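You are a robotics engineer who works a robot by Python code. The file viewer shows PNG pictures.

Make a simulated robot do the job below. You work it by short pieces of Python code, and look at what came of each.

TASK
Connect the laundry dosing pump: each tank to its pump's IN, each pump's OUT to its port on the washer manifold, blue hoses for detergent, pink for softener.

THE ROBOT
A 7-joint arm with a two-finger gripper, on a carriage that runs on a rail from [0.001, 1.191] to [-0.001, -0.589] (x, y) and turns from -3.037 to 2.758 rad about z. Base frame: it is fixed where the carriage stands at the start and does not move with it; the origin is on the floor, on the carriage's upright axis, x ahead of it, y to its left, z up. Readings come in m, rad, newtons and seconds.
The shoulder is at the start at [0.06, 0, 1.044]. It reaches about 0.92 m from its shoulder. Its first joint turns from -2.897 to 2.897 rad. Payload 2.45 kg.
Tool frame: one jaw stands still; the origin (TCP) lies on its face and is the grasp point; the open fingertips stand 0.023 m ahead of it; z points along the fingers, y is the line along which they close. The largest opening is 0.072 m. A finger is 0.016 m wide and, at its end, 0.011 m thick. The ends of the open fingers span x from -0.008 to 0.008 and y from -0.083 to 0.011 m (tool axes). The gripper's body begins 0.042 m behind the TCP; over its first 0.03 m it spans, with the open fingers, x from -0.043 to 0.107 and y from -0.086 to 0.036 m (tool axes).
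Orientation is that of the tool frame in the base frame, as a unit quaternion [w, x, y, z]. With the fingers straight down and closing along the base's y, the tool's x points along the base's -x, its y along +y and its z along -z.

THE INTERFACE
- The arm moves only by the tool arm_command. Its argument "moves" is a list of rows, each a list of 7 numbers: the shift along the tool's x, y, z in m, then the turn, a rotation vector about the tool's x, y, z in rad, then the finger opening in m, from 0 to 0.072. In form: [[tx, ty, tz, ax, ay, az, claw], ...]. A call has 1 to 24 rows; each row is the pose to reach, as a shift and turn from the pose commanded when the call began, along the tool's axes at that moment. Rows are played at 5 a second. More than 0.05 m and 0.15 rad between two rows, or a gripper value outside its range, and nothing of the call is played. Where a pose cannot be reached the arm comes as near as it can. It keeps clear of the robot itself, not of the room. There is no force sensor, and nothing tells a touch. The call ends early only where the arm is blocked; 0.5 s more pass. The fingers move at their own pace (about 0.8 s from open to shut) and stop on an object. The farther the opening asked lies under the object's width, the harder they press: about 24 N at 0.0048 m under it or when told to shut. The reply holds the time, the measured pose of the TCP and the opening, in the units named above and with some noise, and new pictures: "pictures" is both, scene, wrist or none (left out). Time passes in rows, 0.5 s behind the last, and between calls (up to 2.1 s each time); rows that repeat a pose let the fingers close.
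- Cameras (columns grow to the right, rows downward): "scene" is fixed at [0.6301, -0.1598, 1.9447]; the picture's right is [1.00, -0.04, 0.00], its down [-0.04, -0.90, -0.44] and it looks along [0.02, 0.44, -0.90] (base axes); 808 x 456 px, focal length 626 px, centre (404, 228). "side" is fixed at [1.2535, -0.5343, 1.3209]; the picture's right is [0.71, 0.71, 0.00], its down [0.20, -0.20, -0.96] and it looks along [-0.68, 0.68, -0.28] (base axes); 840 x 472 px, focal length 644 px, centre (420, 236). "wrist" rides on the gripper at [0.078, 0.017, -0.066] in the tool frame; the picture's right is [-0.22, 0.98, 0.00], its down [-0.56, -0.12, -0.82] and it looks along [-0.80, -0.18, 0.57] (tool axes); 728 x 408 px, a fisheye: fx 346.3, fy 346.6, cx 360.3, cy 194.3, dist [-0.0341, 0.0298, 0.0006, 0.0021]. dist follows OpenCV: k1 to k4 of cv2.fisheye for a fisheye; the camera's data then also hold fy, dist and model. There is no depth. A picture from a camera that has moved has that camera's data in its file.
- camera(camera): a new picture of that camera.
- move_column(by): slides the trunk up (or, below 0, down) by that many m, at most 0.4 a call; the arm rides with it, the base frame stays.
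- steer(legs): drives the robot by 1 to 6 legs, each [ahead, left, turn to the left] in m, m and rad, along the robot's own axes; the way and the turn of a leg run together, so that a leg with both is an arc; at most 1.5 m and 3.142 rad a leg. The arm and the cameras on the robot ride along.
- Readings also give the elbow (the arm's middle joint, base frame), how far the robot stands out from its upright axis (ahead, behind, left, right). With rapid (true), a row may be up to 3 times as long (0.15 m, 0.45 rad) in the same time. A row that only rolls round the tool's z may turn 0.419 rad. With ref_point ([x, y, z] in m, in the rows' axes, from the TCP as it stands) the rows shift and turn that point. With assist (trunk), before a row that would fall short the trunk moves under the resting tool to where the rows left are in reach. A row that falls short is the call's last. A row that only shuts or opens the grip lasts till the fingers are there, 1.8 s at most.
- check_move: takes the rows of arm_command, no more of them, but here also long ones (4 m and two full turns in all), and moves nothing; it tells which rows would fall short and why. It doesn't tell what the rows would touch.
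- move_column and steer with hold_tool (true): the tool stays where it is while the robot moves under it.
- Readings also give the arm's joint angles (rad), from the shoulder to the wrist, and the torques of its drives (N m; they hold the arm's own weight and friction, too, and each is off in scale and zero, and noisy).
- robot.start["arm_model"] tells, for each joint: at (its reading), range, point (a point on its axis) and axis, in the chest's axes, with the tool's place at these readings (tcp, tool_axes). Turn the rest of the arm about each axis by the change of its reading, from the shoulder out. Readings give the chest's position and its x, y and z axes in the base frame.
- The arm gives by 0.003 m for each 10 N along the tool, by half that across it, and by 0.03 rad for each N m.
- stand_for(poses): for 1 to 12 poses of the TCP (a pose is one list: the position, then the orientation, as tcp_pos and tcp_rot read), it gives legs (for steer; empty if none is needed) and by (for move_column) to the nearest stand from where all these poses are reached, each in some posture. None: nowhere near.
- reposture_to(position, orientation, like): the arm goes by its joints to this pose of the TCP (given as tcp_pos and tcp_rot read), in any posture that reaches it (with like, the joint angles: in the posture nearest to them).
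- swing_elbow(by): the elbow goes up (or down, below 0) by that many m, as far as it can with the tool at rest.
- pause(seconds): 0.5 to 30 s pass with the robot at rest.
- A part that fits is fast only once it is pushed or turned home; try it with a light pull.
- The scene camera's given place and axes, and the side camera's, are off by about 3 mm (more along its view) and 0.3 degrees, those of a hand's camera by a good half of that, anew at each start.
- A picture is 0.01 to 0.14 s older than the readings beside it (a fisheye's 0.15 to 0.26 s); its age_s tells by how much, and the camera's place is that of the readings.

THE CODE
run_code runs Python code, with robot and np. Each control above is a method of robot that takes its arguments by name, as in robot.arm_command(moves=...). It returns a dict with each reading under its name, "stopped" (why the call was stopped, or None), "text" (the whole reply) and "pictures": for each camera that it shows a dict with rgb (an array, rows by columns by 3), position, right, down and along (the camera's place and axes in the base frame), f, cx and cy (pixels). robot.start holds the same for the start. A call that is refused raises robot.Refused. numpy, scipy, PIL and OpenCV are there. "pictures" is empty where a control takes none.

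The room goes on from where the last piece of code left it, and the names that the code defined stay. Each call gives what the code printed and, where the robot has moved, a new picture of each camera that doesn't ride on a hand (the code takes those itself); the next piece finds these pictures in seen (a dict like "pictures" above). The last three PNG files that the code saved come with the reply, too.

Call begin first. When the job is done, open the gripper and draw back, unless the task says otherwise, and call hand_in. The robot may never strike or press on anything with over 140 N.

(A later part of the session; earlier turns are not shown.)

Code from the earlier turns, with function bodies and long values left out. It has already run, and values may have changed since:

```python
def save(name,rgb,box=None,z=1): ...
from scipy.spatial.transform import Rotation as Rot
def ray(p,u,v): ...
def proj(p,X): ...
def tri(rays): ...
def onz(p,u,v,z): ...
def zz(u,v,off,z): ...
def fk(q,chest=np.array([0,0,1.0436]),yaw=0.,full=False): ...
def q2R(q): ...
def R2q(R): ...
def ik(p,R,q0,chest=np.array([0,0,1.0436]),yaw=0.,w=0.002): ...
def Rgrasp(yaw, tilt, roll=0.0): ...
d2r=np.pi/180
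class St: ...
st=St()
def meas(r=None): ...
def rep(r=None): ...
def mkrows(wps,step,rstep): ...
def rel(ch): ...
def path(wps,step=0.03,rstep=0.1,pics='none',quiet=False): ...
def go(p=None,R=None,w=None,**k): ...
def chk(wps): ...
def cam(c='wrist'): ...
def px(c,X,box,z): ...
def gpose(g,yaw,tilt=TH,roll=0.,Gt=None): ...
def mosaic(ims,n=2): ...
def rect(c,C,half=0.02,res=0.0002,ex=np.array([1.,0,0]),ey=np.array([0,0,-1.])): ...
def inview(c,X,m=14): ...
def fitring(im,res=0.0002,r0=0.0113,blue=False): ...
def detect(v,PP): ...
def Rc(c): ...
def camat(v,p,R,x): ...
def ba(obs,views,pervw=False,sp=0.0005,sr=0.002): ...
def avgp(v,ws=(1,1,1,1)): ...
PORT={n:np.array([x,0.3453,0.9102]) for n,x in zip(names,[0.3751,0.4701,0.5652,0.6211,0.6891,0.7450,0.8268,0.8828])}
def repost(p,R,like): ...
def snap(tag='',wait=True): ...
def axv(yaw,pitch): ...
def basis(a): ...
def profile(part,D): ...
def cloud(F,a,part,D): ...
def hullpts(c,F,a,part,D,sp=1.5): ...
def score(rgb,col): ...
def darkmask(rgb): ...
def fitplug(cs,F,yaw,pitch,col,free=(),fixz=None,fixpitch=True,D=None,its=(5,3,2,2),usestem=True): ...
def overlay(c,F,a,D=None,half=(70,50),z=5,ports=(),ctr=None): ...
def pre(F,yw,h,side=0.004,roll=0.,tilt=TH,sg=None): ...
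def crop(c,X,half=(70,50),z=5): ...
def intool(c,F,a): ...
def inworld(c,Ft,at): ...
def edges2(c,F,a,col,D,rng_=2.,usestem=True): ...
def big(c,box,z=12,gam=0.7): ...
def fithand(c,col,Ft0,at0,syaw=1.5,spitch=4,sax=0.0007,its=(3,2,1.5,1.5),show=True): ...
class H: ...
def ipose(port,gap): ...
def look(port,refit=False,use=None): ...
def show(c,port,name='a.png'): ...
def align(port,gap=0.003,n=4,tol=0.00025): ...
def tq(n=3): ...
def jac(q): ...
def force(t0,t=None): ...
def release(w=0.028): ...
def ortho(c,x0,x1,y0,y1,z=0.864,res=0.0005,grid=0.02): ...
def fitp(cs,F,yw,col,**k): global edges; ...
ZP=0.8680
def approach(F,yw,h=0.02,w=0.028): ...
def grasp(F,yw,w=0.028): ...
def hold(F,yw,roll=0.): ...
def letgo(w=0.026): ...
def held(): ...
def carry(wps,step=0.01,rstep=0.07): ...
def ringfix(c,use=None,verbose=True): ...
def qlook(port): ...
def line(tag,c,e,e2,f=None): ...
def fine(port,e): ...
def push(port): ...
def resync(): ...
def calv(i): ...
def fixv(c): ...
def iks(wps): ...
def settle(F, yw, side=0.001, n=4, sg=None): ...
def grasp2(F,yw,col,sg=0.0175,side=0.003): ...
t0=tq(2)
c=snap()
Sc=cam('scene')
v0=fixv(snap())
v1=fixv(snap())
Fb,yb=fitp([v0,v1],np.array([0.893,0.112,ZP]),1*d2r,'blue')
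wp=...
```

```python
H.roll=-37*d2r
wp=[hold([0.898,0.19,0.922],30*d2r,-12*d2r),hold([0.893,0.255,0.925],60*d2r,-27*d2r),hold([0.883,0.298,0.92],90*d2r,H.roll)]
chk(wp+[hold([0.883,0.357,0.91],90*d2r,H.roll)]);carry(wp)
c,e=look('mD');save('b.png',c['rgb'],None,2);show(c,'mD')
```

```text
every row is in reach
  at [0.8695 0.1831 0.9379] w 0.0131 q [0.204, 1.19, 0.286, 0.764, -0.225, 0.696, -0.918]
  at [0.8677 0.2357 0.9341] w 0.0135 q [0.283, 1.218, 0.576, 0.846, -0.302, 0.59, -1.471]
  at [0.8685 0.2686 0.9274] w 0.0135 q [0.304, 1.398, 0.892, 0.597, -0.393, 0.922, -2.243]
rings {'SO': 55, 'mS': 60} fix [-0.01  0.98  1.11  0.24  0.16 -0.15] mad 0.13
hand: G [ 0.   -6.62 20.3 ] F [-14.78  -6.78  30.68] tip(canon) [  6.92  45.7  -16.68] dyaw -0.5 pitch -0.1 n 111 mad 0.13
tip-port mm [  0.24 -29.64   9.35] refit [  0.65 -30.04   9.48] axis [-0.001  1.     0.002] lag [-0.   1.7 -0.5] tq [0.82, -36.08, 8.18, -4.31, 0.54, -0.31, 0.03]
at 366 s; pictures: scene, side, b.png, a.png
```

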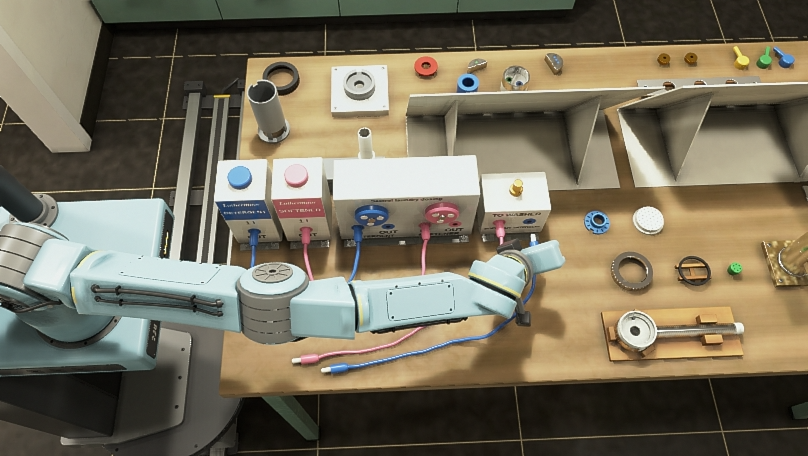

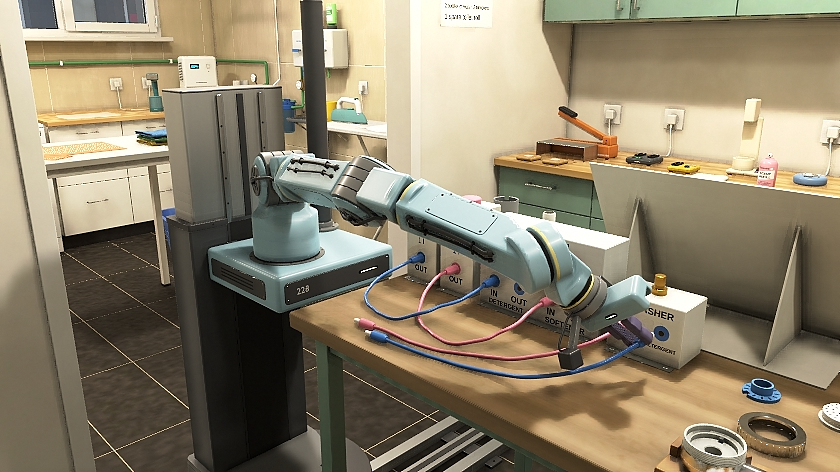

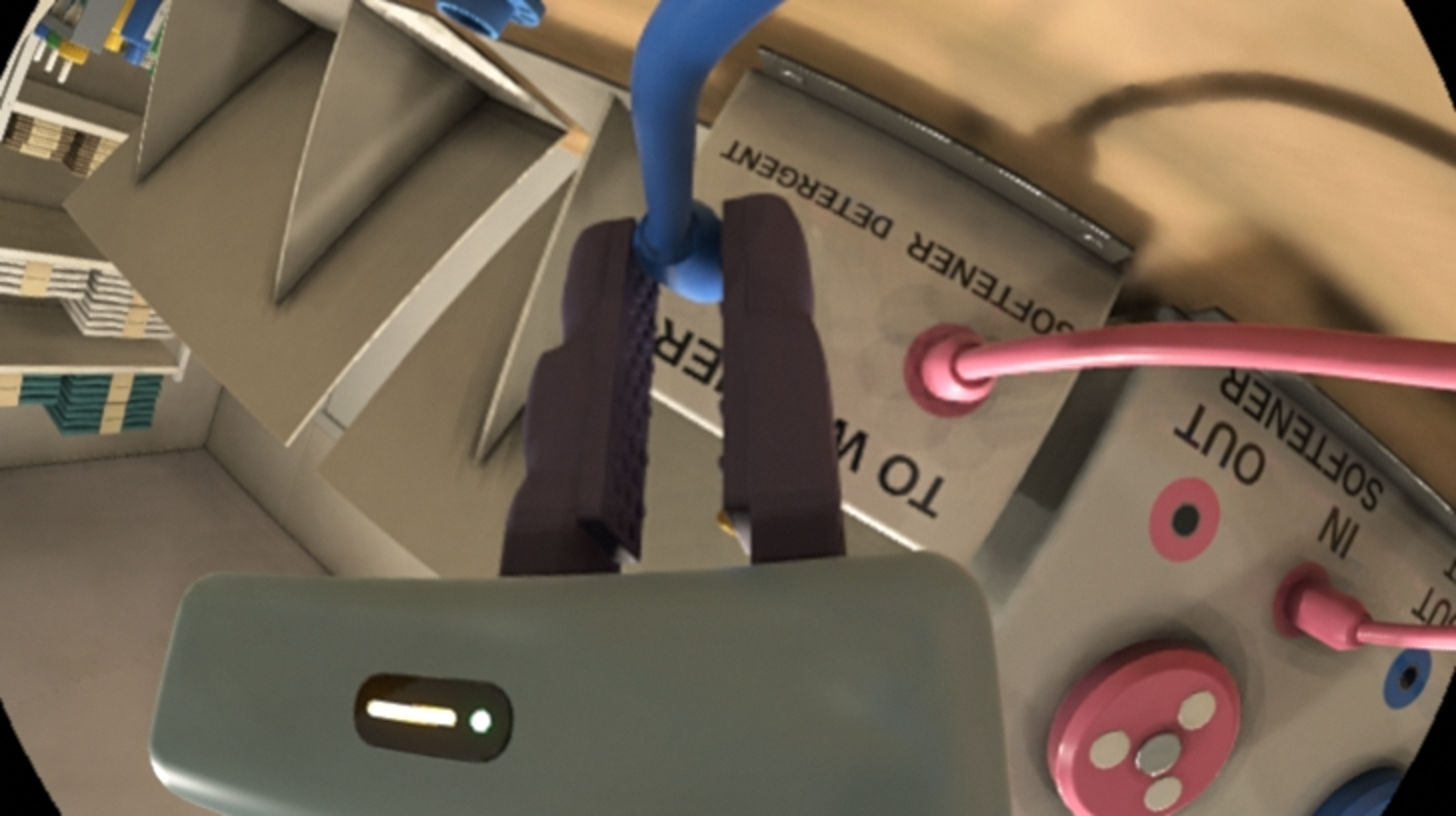

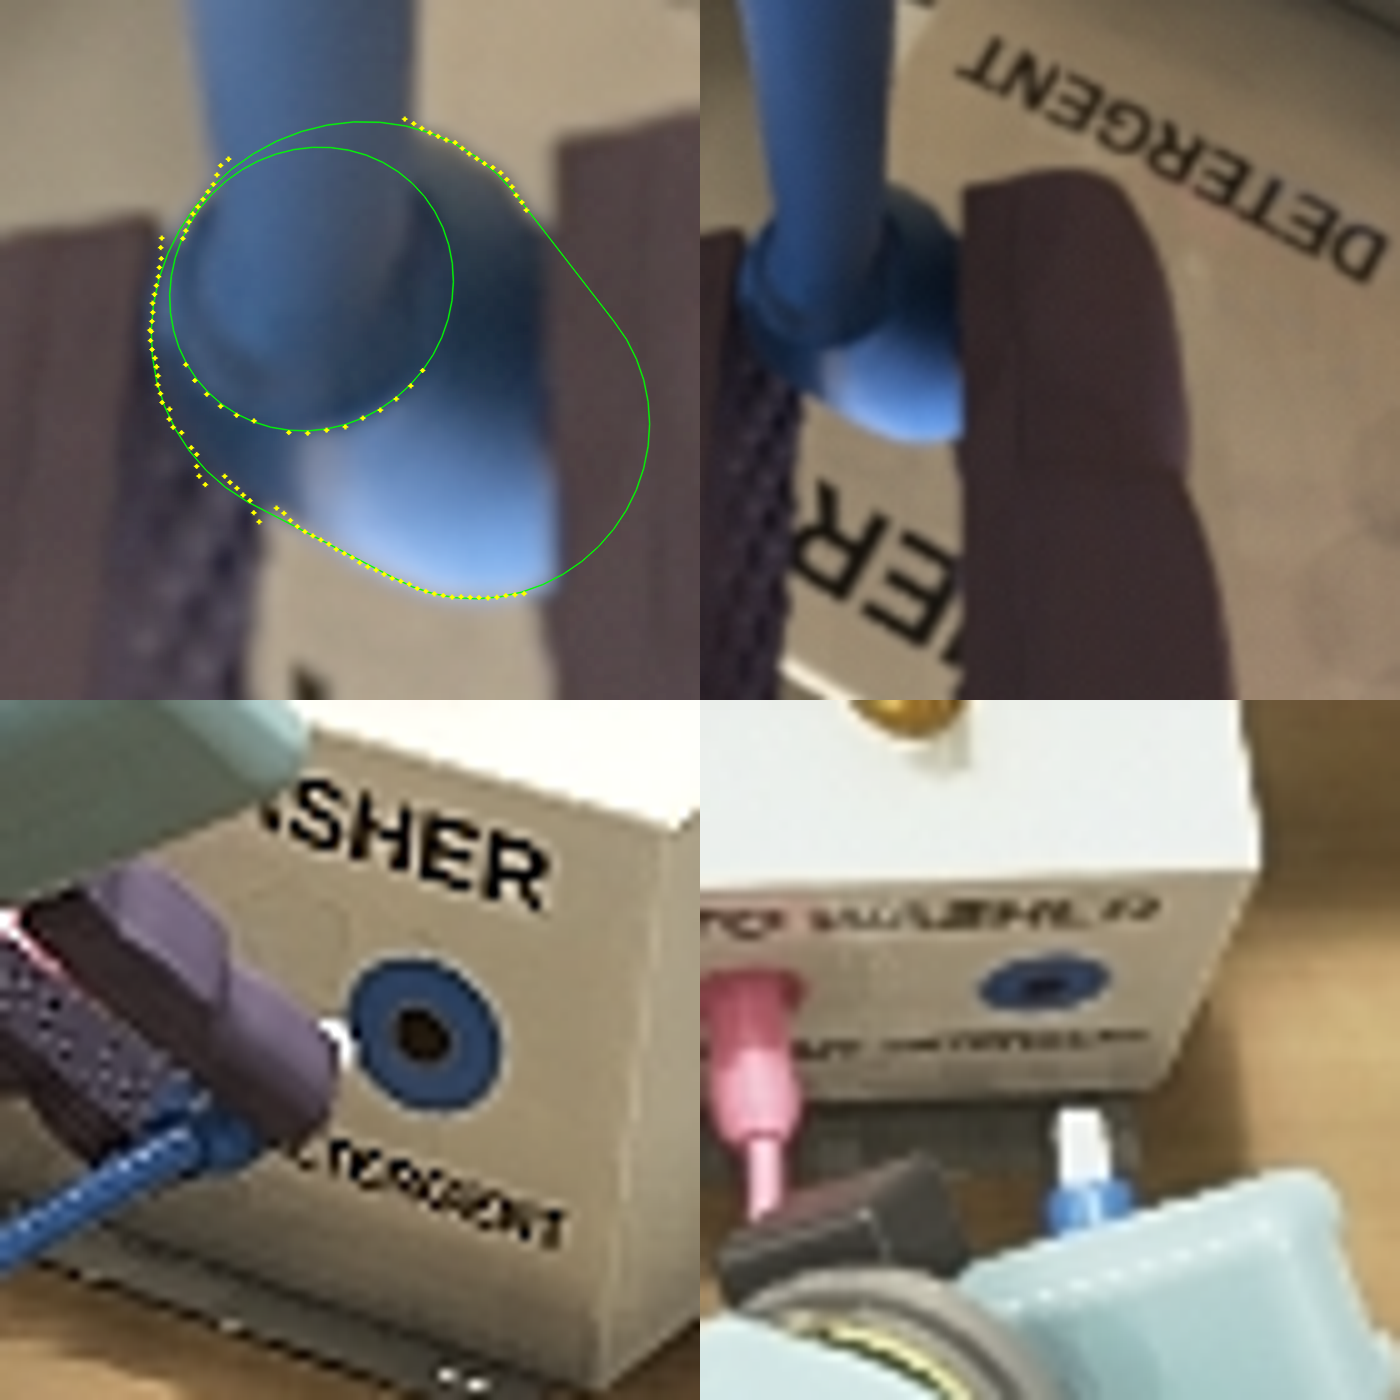

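```python
H.Ft,H.at=c['fit']
go(*ipose('mD',0.012),step=0.006,quiet=True);held();c,e=look('mD')
go(*ipose('mD',0.004),step=0.003,quiet=True);held();c,e=look('mD');show(c,'mD');print(st.last['joint angles'],st.last['elbow'])
```

```text
rings {'SO': 29, 'mS': 59, 'mD': 10} fix [ 0.36  0.72  0.38  0.1   0.33 -0.26] mad 0.13
hand: G [ 0.   -6.57 20.21] F [-14.68  -6.7   30.56] tip(canon) [  6.81  45.56 -16.66] dyaw -0.4 pitch -0.2 n 98 mad 0.12
tip-port mm [  1.25 -10.72   0.29] refit [  1.15 -10.86   0.24] axis [0.002 1.    0.005] lag [1.2 1.3 0.1] tq [0.89, -35.48, 7.85, -5.34, 0.5, -0.27, 0.07]
rings {'SO': 24, 'mS': 52, 'mD': 12} fix [ 0.64  0.71 -0.27 -0.02  0.43 -0.36] mad 0.13
hand: G [ 0.   -6.58 20.23] F [-14.66  -6.72  30.55] tip(canon) [  6.84  45.53 -16.66] dyaw -0.4 pitch -0.2 n 95 mad 0.15
tip-port mm [ 1.56 -3.41  0.11] refit [ 1.49 -3.59  0.08] axis [0.002 1.    0.004] lag [ 1.4  0.6 -0.1] tq [0.62, -35.34, 7.93, -5.14, 0.51, -0.27, 0.01]
[0.267, 1.41, 0.887, 0.595, -0.389, 0.888, -2.218] [0.458, 0.1564, 1.0862]
at 369 s; pictures: scene, side, a.png
```

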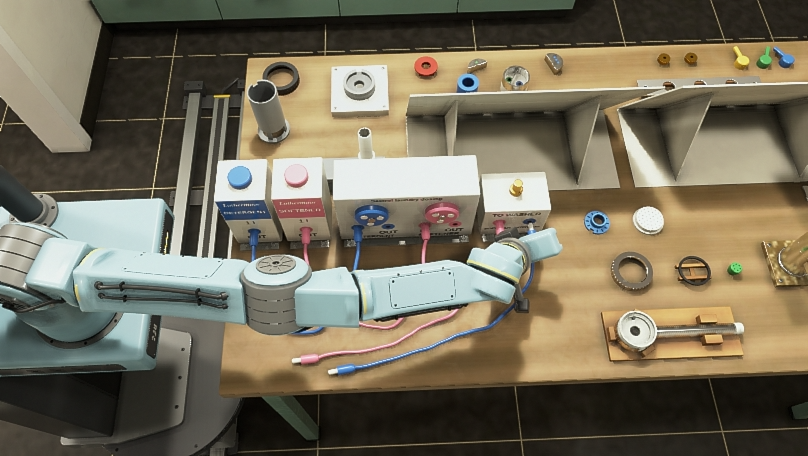

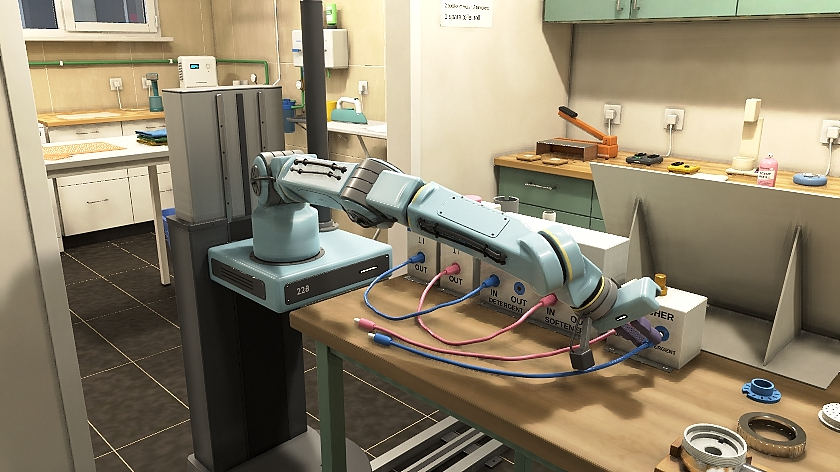

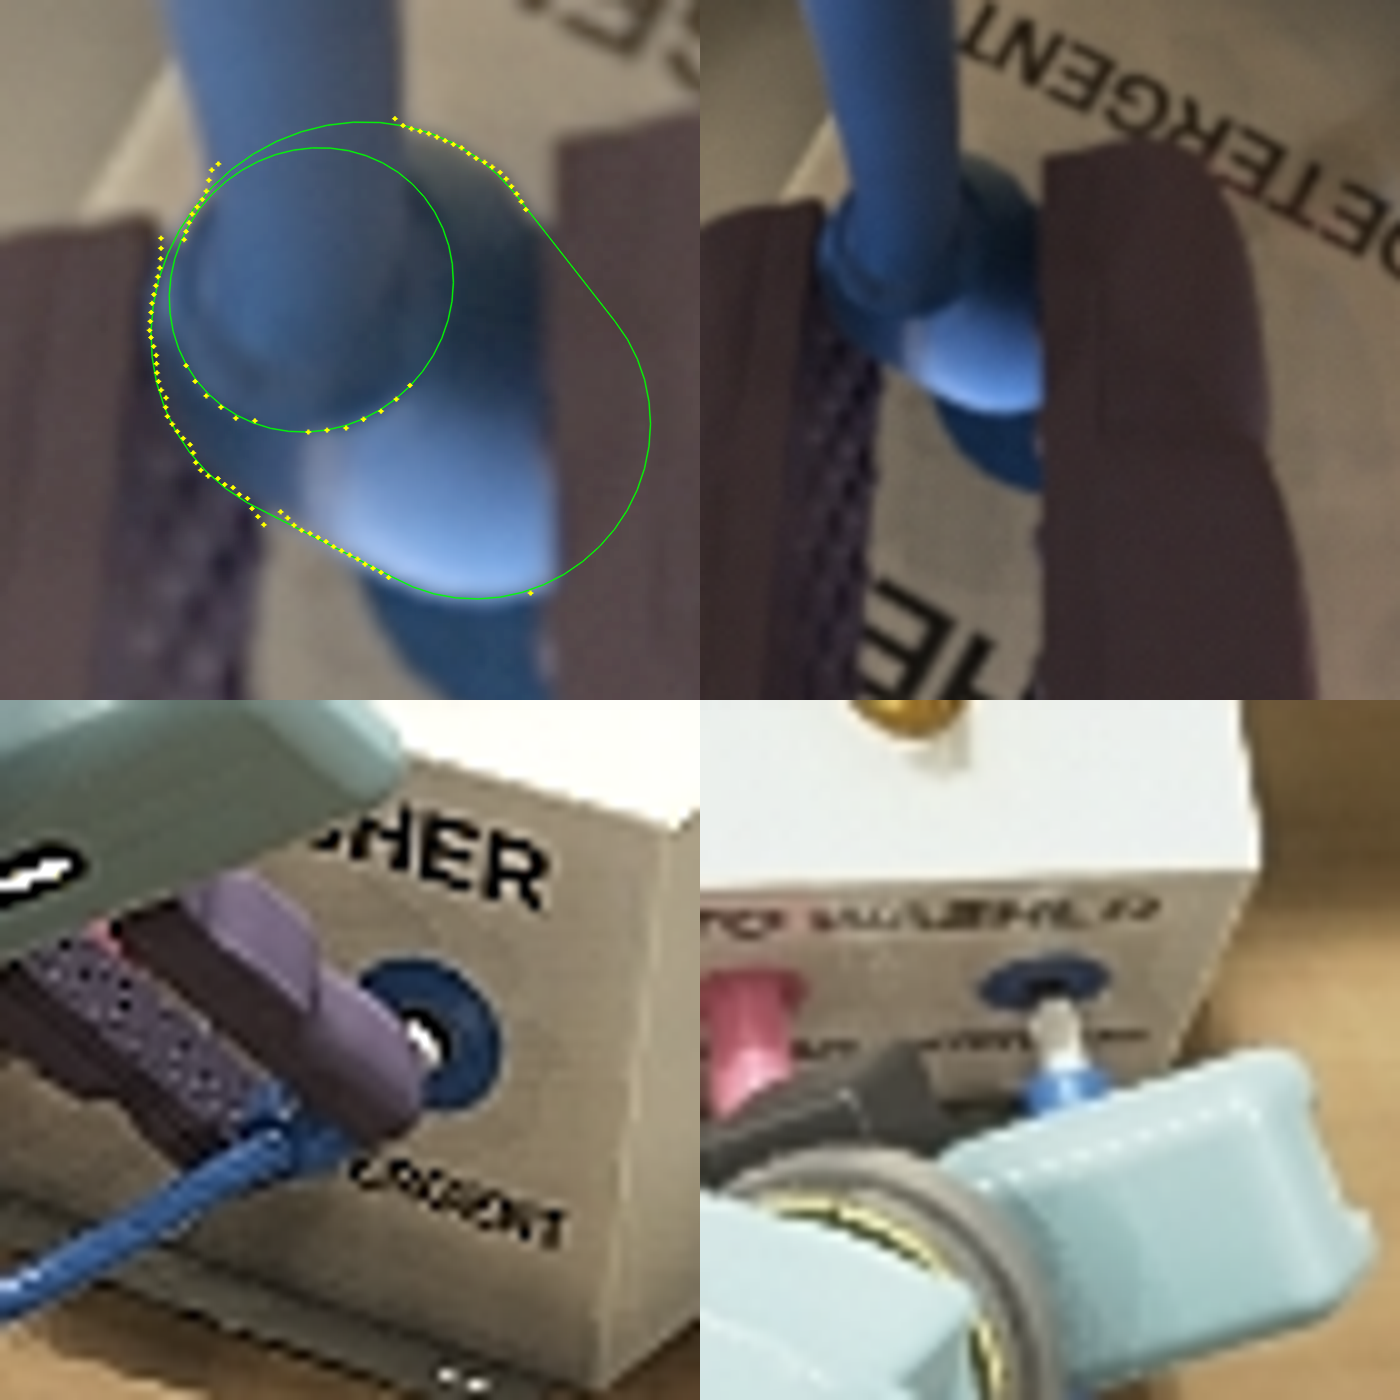

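```python
def push(port,pull=0.003):
    t0=tq(2)
    go(*ipose(port,-0.005),step=0.001,quiet=True);held();c,e,e2=qlook(port);f=force(t0);line('d 5',c,e,e2,f)
    if e[1]<0.0025: print('NOT ENTERED');go(*ipose(port,0.003),step=0.002);return c,False
    ok=False;prev=0
    for d in [0.010,0.014,0.018,0.020,0.022,0.024,0.026,0.028,0.030]:
        go(*ipose(port,-d),step=0.001,quiet=True);held();c,e,e2=qlook(port);f=force(t0);line('d %d'%round(d*1e3),c,e,e2,f)
        if e[1]>0.015 and d-e[1]>0.0055 and e[1]-prev<0.0005: ok=True;break
        prev=e[1]
        if np.linalg.norm(f)>32: break
    dd=e[1]
    for d in [dd,dd-pull,dd]:
        go(*ipose(port,-d),step=0.0015,quiet=True);held();c,e,e2=qlook(port);f=force(t0);line('d %.1f'%(d*1e3),c,e,e2,f)
    return c,ok
c,e=fine('mD',e)
c,ok=push('mD',0.0045);print(ok);show(c,'mD')
```

```text
gap 2.0 tip [-0.24 -0.84  0.26] refit [-0.27 -1.02  0.27] ax [0.003 0.004] w 0.0135 
d 5 tip [ 0.19  5.02 -0.04] refit [ 0.2   4.83 -0.02] ax [0.006 0.003] w 0.0135 F [-0.2  1.1 -0.1]
d 10 tip [ 0.11  8.71 -0.05] refit [ 0.11  8.5  -0.01] ax [0.005 0.001] w 0.0135 F [-1.4  2.7  0.6]
d 14 tip [ 0.15 11.26 -0.07] refit [ 0.1  10.85 -0.05] ax [ 0.005 -0.001] w 0.0135 F [-1.   4.2  1.4]
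d 18 tip [ 0.19 12.97 -0.07] refit [ 0.25 12.69 -0.04] ax [ 0.009 -0.004] w 0.0135 F [0.6 8.9 3.1]
d 20 tip [ 0.18 13.3  -0.05] refit [ 0.22 13.02 -0.04] ax [ 0.009 -0.005] w 0.0135 F [0.4 9.6 3.4]
d 22 tip [ 0.21 17.56 -0.01] refit [ 0.41 17.38 -0.03] ax [ 0.009 -0.006] w 0.0131 F [1.2 8.9 7. ]
d 24 tip [ 0.26 17.5  -0.04] refit [ 0.39 17.33 -0.07] ax [ 0.008 -0.006] w 0.0131 F [ 3.  11.4  5.9]
d 17.5 tip [ 0.18 17.48 -0.08] refit [ 0.39 17.44 -0.11] ax [ 0.005 -0.006] w 0.0134 F [0.5 2.8 2.8]
d 13.0 tip [ 0.15 17.28 -0.05] refit [ 0.4  17.28 -0.05] ax [ 0.006 -0.001] w 0.0134 F [-2.7 -5.1 -0.5]
d 17.5 tip [ 0.15 17.45 -0.1 ] refit [ 0.36 17.36 -0.12] ax [ 0.01  -0.007] w 0.0134 F [-2.   1.9  3. ]
True
at 386 s; pictures: scene, side, a.png
```

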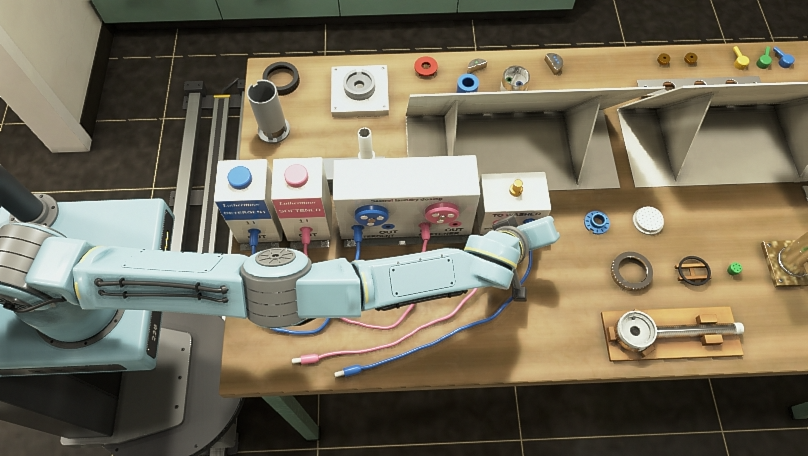

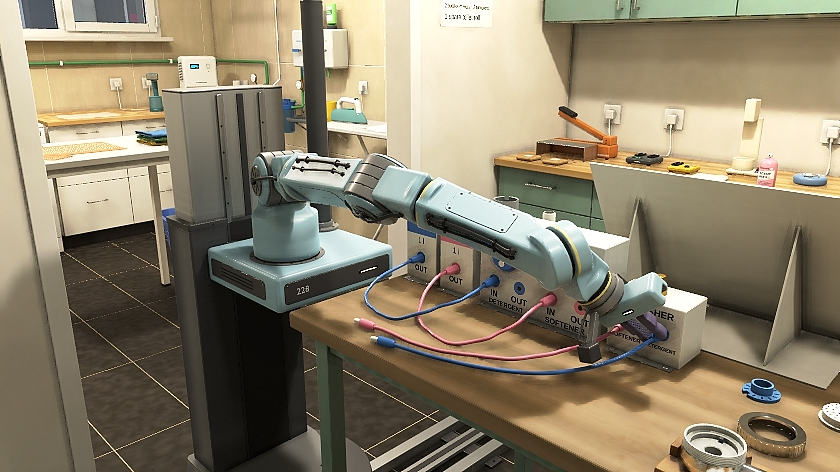

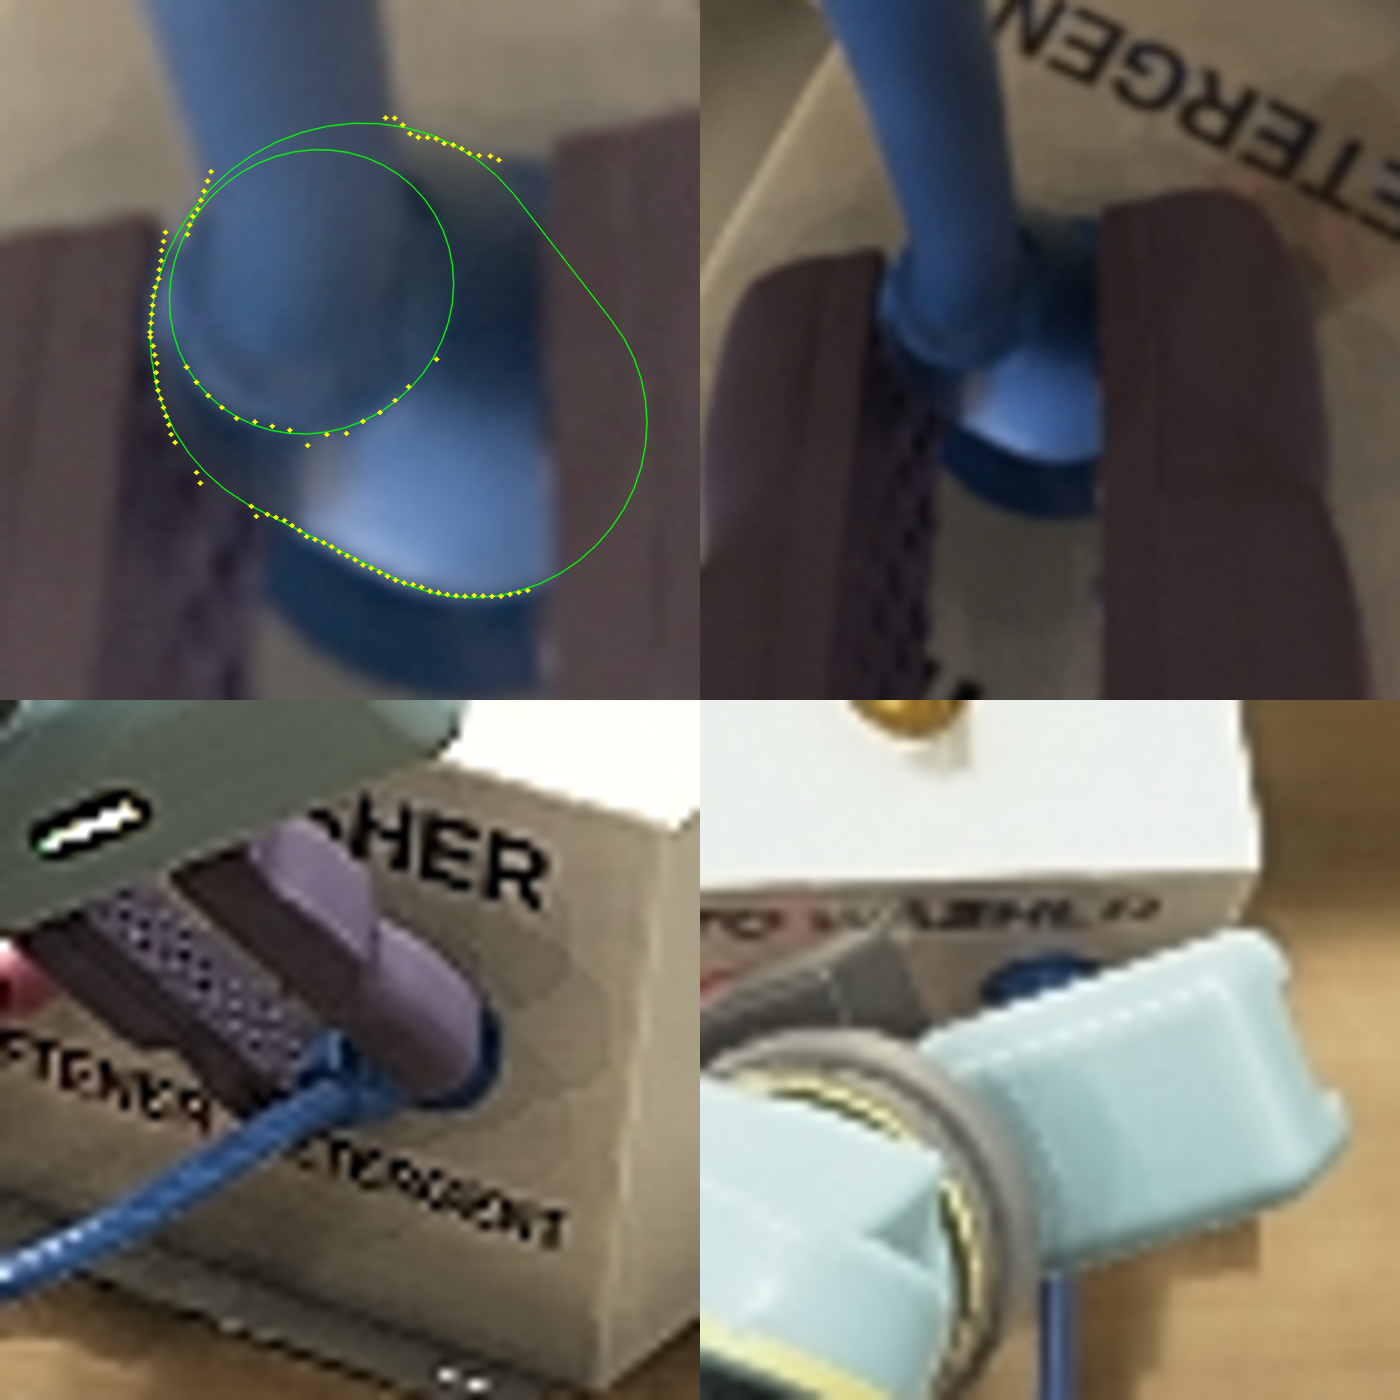

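```python
release()
go(*gpose([0.78,0.2,1.05],85*d2r,25*d2r,-10*d2r),0.05)
go(*gpose([0.55,0.17,1.16],85*d2r,15*d2r))
pb,Rb=st.p.copy(),st.R.copy();ch0=np.array(st.last['chest position']);ax0=np.array(st.last['chest axes']).T
r=robot.steer(legs=[[0,-0.18,0]]);st.last=r
ax1=np.array(r['chest axes']).T;Rz=Rot.from_matrix(ax1@ax0.T).as_matrix();st.p=Rz@(pb-ch0)+np.array(r['chest position']);st.R=Rz@Rb;rep(r);print(r['chest position'])
Sc=cam('scene')
p,R=gpose([0.50,0.0,1.15],135*d2r,25*d2r)
q,e1,e2=ik(p,R,np.array([0,0.4,0,1.6,-2.4,-1.6,1.0]),np.array(r['chest position']));print(q,e1,e2)
repost(p,R,q)
Sc=cam('scene');save('a.png',ortho(Sc,0.32,1.04,0.04,0.36,0.864,0.0005))
```

```text
t 389.4 tcp [0.842  0.2622 0.9667] err mm [0.4 1.1 0.1] rot err [-0.001 -0.003  0.002] w 0.0282 q [0.401, 1.269, 0.901, 0.845, -0.365, 0.824, -2.173] stopped None
t 391.0 tcp [0.7695 0.1926 1.0686] err mm [ 0.7 -0.   2.3] rot err [ 0.001 -0.003 -0.003] w 0.0493 q [0.37, 1.03, 0.623, 0.747, -0.532, 1.506, -2.004] stopped None
t 393.2 tcp [0.5446 0.1655 1.1795] err mm [ 2.5 -0.1  0.5] rot err [ 0.008 -0.     0.002] w 0.0493 q [0.71, 0.401, 0.668, 1.531, -0.424, 1.531, -2.019] stopped None
t 394.9 tcp [ 0.5444 -0.0149  1.18  ] err mm [ 2.5 -1.   1. ] rot err [-0.001  0.     0.002] w 0.0493 q [0.707, 0.401, 0.667, 1.529, -0.433, 1.532, -2.014] stopped None
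[-0.0001, 0.0528, 1.0451]
[ 0.1827  0.3935 -0.0732  1.5211 -2.2532 -1.9681  1.137 ] 1.0986997090043024e-05 8.549889667422042e-05
t 402.2 tcp [ 0.5008 -0.0112  1.168 ] err mm [ 0.2 -0.   0.1] rot err [-0.003 -0.003 -0.001] w 0.0493 q [0.211, 0.389, -0.035, 1.524, -2.271, -1.96, 1.145] stopped None
at 402 s; pictures: scene, side, a.png
```

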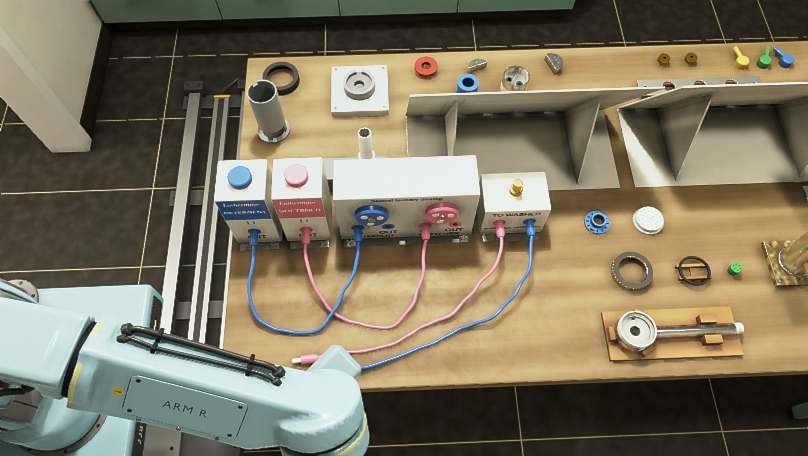

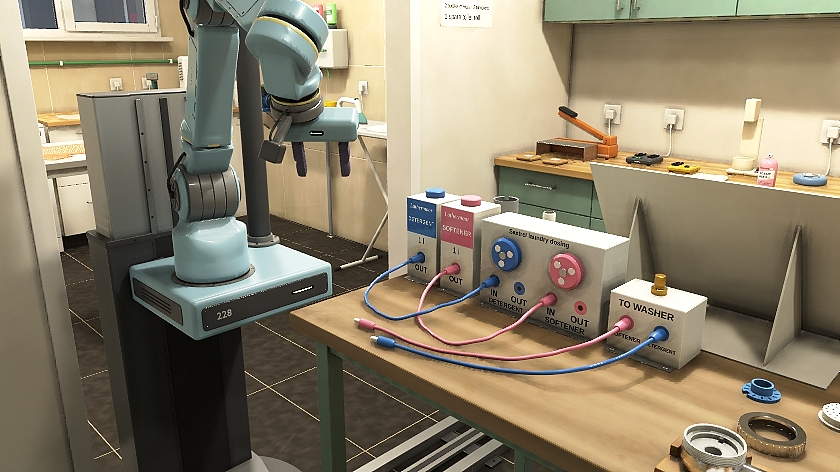

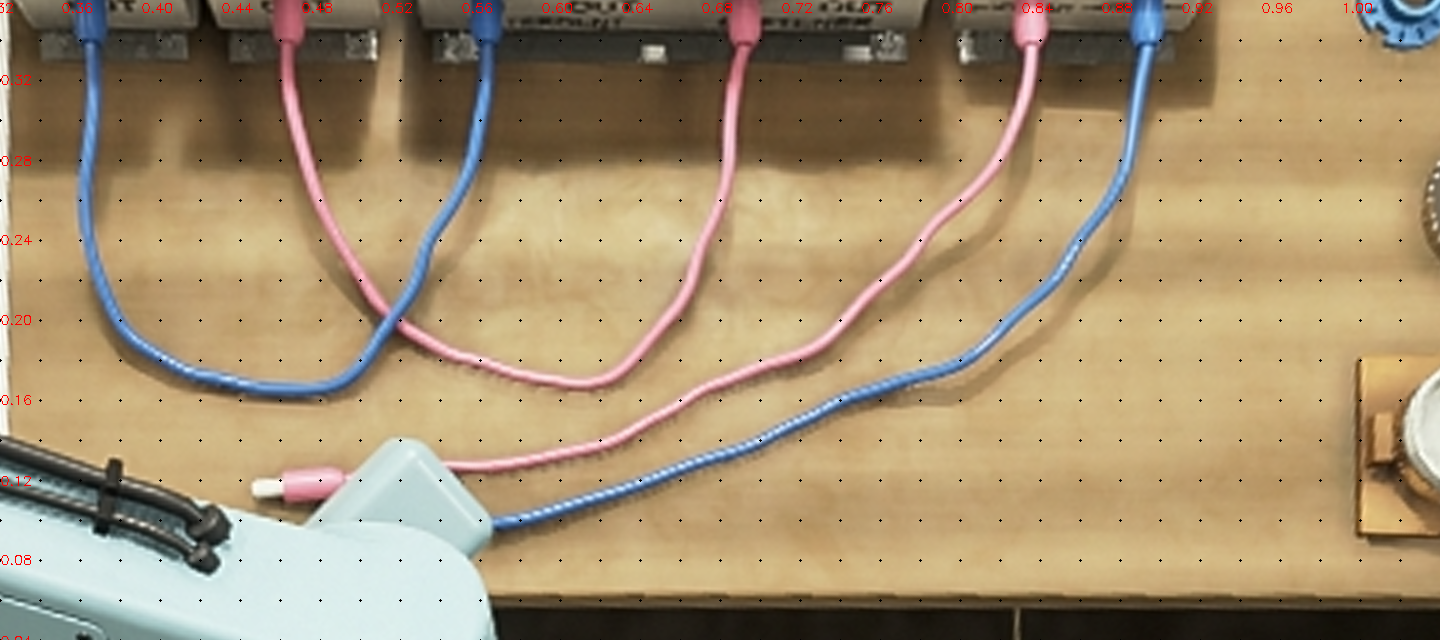

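```python
go(*gpose([0.475,0.085,0.925],120*d2r,5*d2r),0.06)
v0=fixv(snap())
go(*gpose([0.495,0.103,0.912],186*d2r,15*d2r))
v1=snap()
Fp,yp=fitp([v0,v1],np.array([0.463,0.114,ZP]),186*d2r,'pink')
save('a.png',mosaic([overlay(v0,Fp,axv(yp,0)),overlay(v1,Fp,axv(yp,0))]))
save('b.png',np.hstack([ortho(v0,0.42,0.64,0.04,0.22,0.864,0.0003),ortho(v1,0.42,0.64,0.04,0.22,0.864,0.0003)]))
wp=[(*pre(Fp,yp,0.05),None),(*pre(Fp,yp,0),None),hold(Fp+[0,0,0.03],yp),hold([0.50,0.15,0.96],170*d2r),hold([0.57,0.20,0.98],145*d2r),hold([0.66,0.25,0.98],115*d2r),hold([0.745,0.285,0.97],90*d2r,-10*d2r),hold([0.745,0.298,0.912],90*d2r,0),hold([0.745,0.355,0.91],90*d2r,0)]
chk(wp);iks(wp)
```

```text
t 404.5 tcp [0.4696 0.08   0.9443] err mm [ 0.2  0.2 -0.3] rot err [-0.001 -0.003  0.002] w 0.0597 q [-0.255, 0.497, -0.286, 2.136, -2.583, -0.698, 0.906] stopped None
no rings
t 407.8 tcp [0.5012 0.0959 0.9313] err mm [ 0.3 -0.2  0.3] rot err [-0.    -0.003  0.   ] w 0.0597 q [-0.384, 0.668, -0.396, 1.894, -2.571, -1.056, 0.007] stopped None
F [0.4618 0.1135 0.868 ] yaw 184.3 pitch -0.0 {} n [126, 106] mad 0.52
F [0.4616 0.1136 0.868 ] yaw 184.4 pitch -0.0 {} n [128, 106] mad 0.49
every row is in reach
[-0.36  0.79 -0.37  1.72 -2.46 -1.56  0.26] 0.0 0.0
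[-0.35  0.88 -0.35  1.72 -2.47 -1.44  0.2 ] 0.0 0.0
[-0.36  0.82 -0.36  1.71 -2.46 -1.51  0.24] 0.0 0.0
[-0.32  0.78 -0.33  1.54 -2.25 -1.78  0.6 ] 0.0 0.0
[-0.25  0.85 -0.26  1.31 -2.   -1.88  1.07] 0.0 0.0
[-0.23  0.94 -0.25  1.11 -1.84 -1.73  1.48] 0.0 0.0
[-0.31  0.97 -0.35  1.11 -1.75 -1.28  1.5 ] 0.0 0.0
[-0.29  1.13 -0.31  0.93 -1.76 -1.42  1.71] 0.0 0.0
[-0.35  1.17 -0.31  0.84 -1.77 -1.4   1.81] 0.0 0.0
at 408 s; pictures: scene, side, a.png, b.png
```

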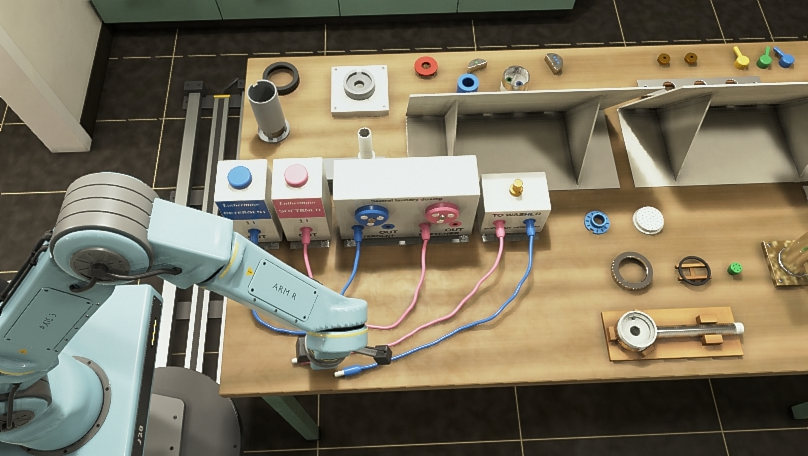

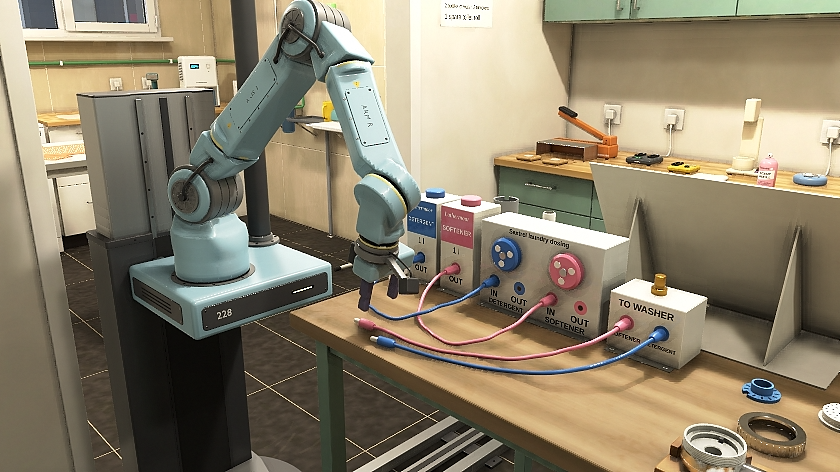

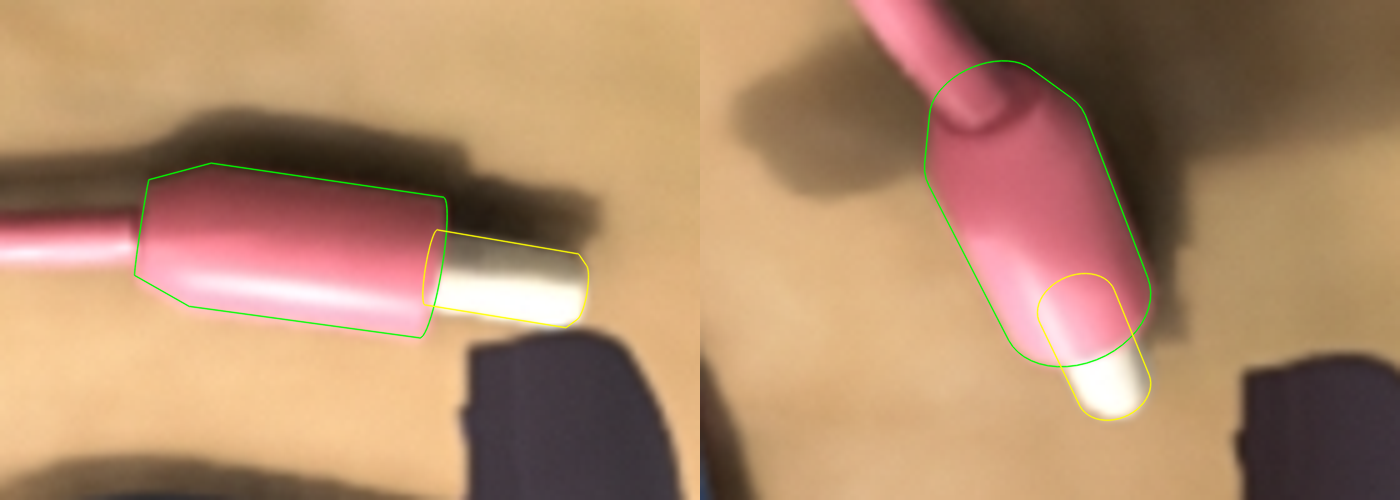

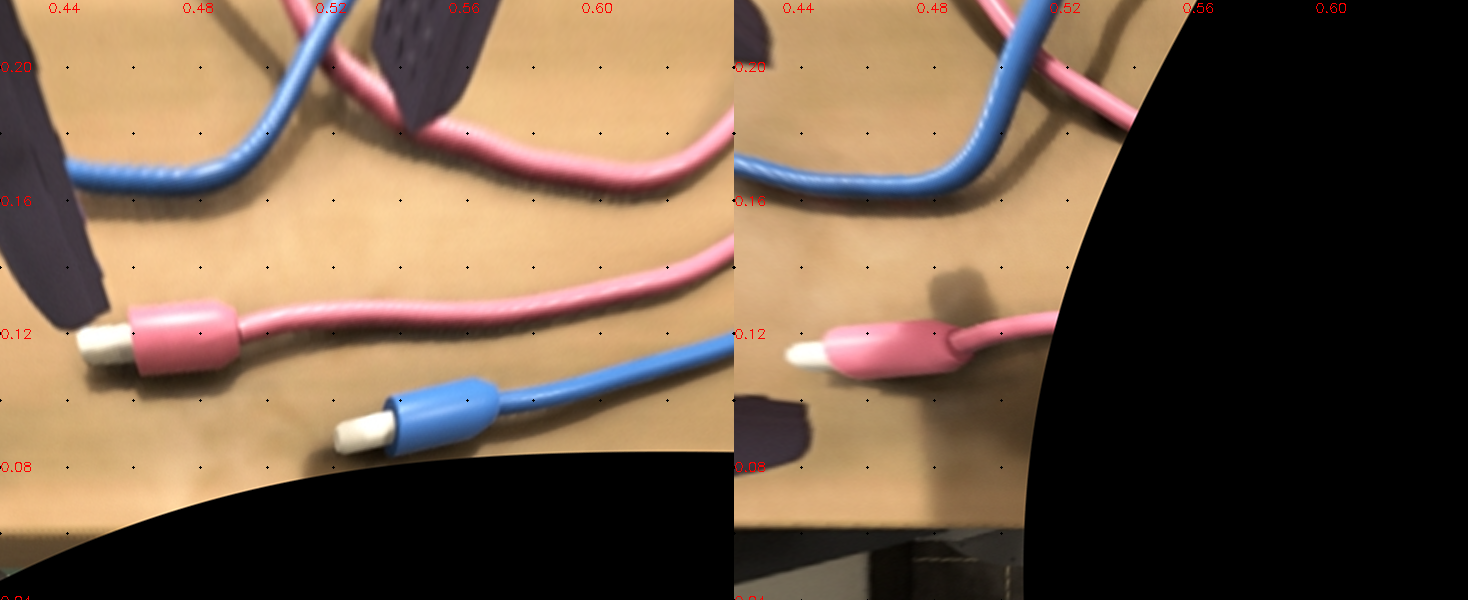

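```python
approach(Fp,yp);print(st.last['joint angles'],st.last['elbow'])
grasp2(Fp,yp,'pink')
carry([hold([0.50,0.15,0.96],170*d2r),hold([0.57,0.20,0.985],145*d2r)])
```

```text
[-0.354, 0.846, -0.368, 1.726, -2.464, -1.48, 0.213] [0.3711, 0.1524, 1.2854]
hand: G [ 0.   -7.84 19.55] F [-14.2   -7.68  29.57] tip(canon) [  7.54  44.59 -16.12] dyaw 0.5 pitch -0.2 n 114 mad 0.13
   by readings G [ 0.   -7.78 19.35] sg 17.7  by picture sg 17.4 tq [0.83, -26.52, -3.23, -3.96]
t 414.2 tcp [0.4894 0.1073 0.8843] err mm [-1.6 -0.   0.1] rot err [-0.003  0.001 -0.   ] w 0.0131 q [-0.358, 0.885, -0.36, 1.717, -2.461, -1.445, 0.201] stopped None
t 416.0 tcp [0.4907 0.1073 0.9124] err mm [-0.3 -0.  -1.8] rot err [-0.003  0.001 -0.   ] w 0.0131 q [-0.363, 0.833, -0.372, 1.717, -2.454, -1.508, 0.232] stopped None
hand: G [ 0.   -6.21 18.72] F [-14.71  -6.1   29.27] tip(canon) [  6.01  44.84 -15.72] dyaw 0.3 pitch -0.6 n 107 mad 0.17
  at [0.528  0.1386 0.9737] w 0.0131 q [-0.342, 0.791, -0.361, 1.543, -2.232, -1.78, 0.579]
  at [0.5903 0.1789 1.0021] w 0.0131 q [-0.278, 0.848, -0.314, 1.309, -1.951, -1.915, 1.066]
at 420 s; pictures: scene, side, a.png
```

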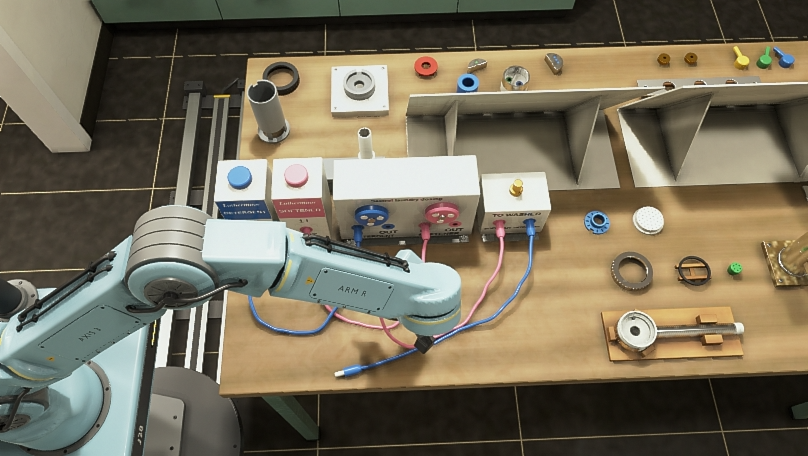

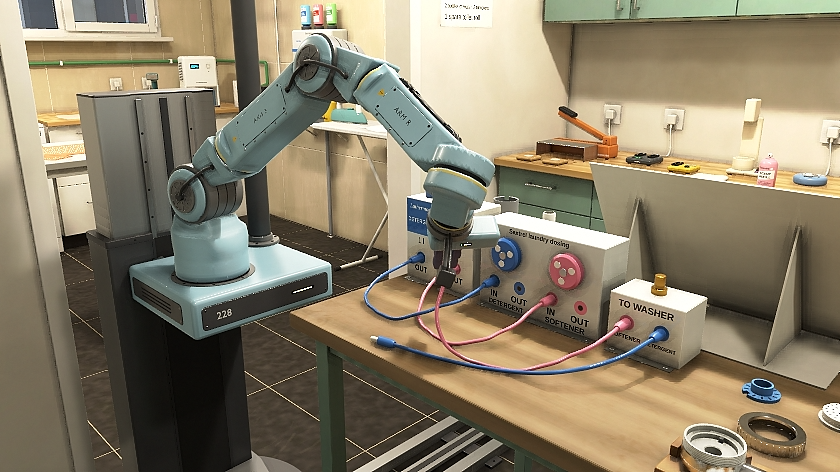

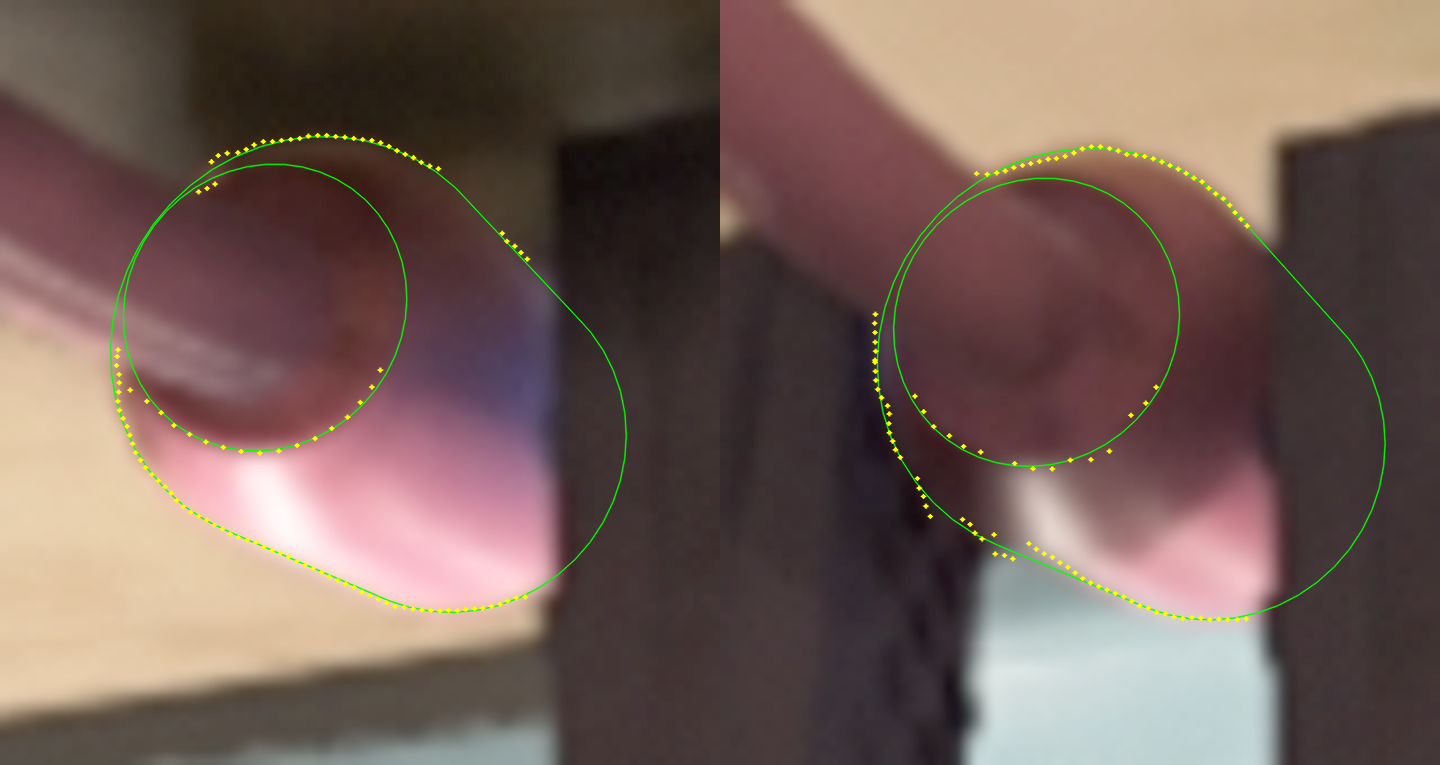

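```python
wp=[hold([0.60,0.235,1.03],130*d2r),hold([0.67,0.27,1.03],108*d2r)]
chk(wp);carry(wp)
save('b.png',crop(cam('side'),[0.74,0.2,0.92],(150,100),4))
```

```text
every row is in reach
  at [0.6144 0.2093 1.0458] w 0.0131 q [-0.274, 0.815, -0.295, 1.222, -1.845, -1.918, 1.365]
  at [0.6743 0.2402 1.0465] w 0.0131 q [-0.279, 0.894, -0.316, 1.065, -1.758, -1.765, 1.655]
at 424 s; pictures: scene, side, b.png
```

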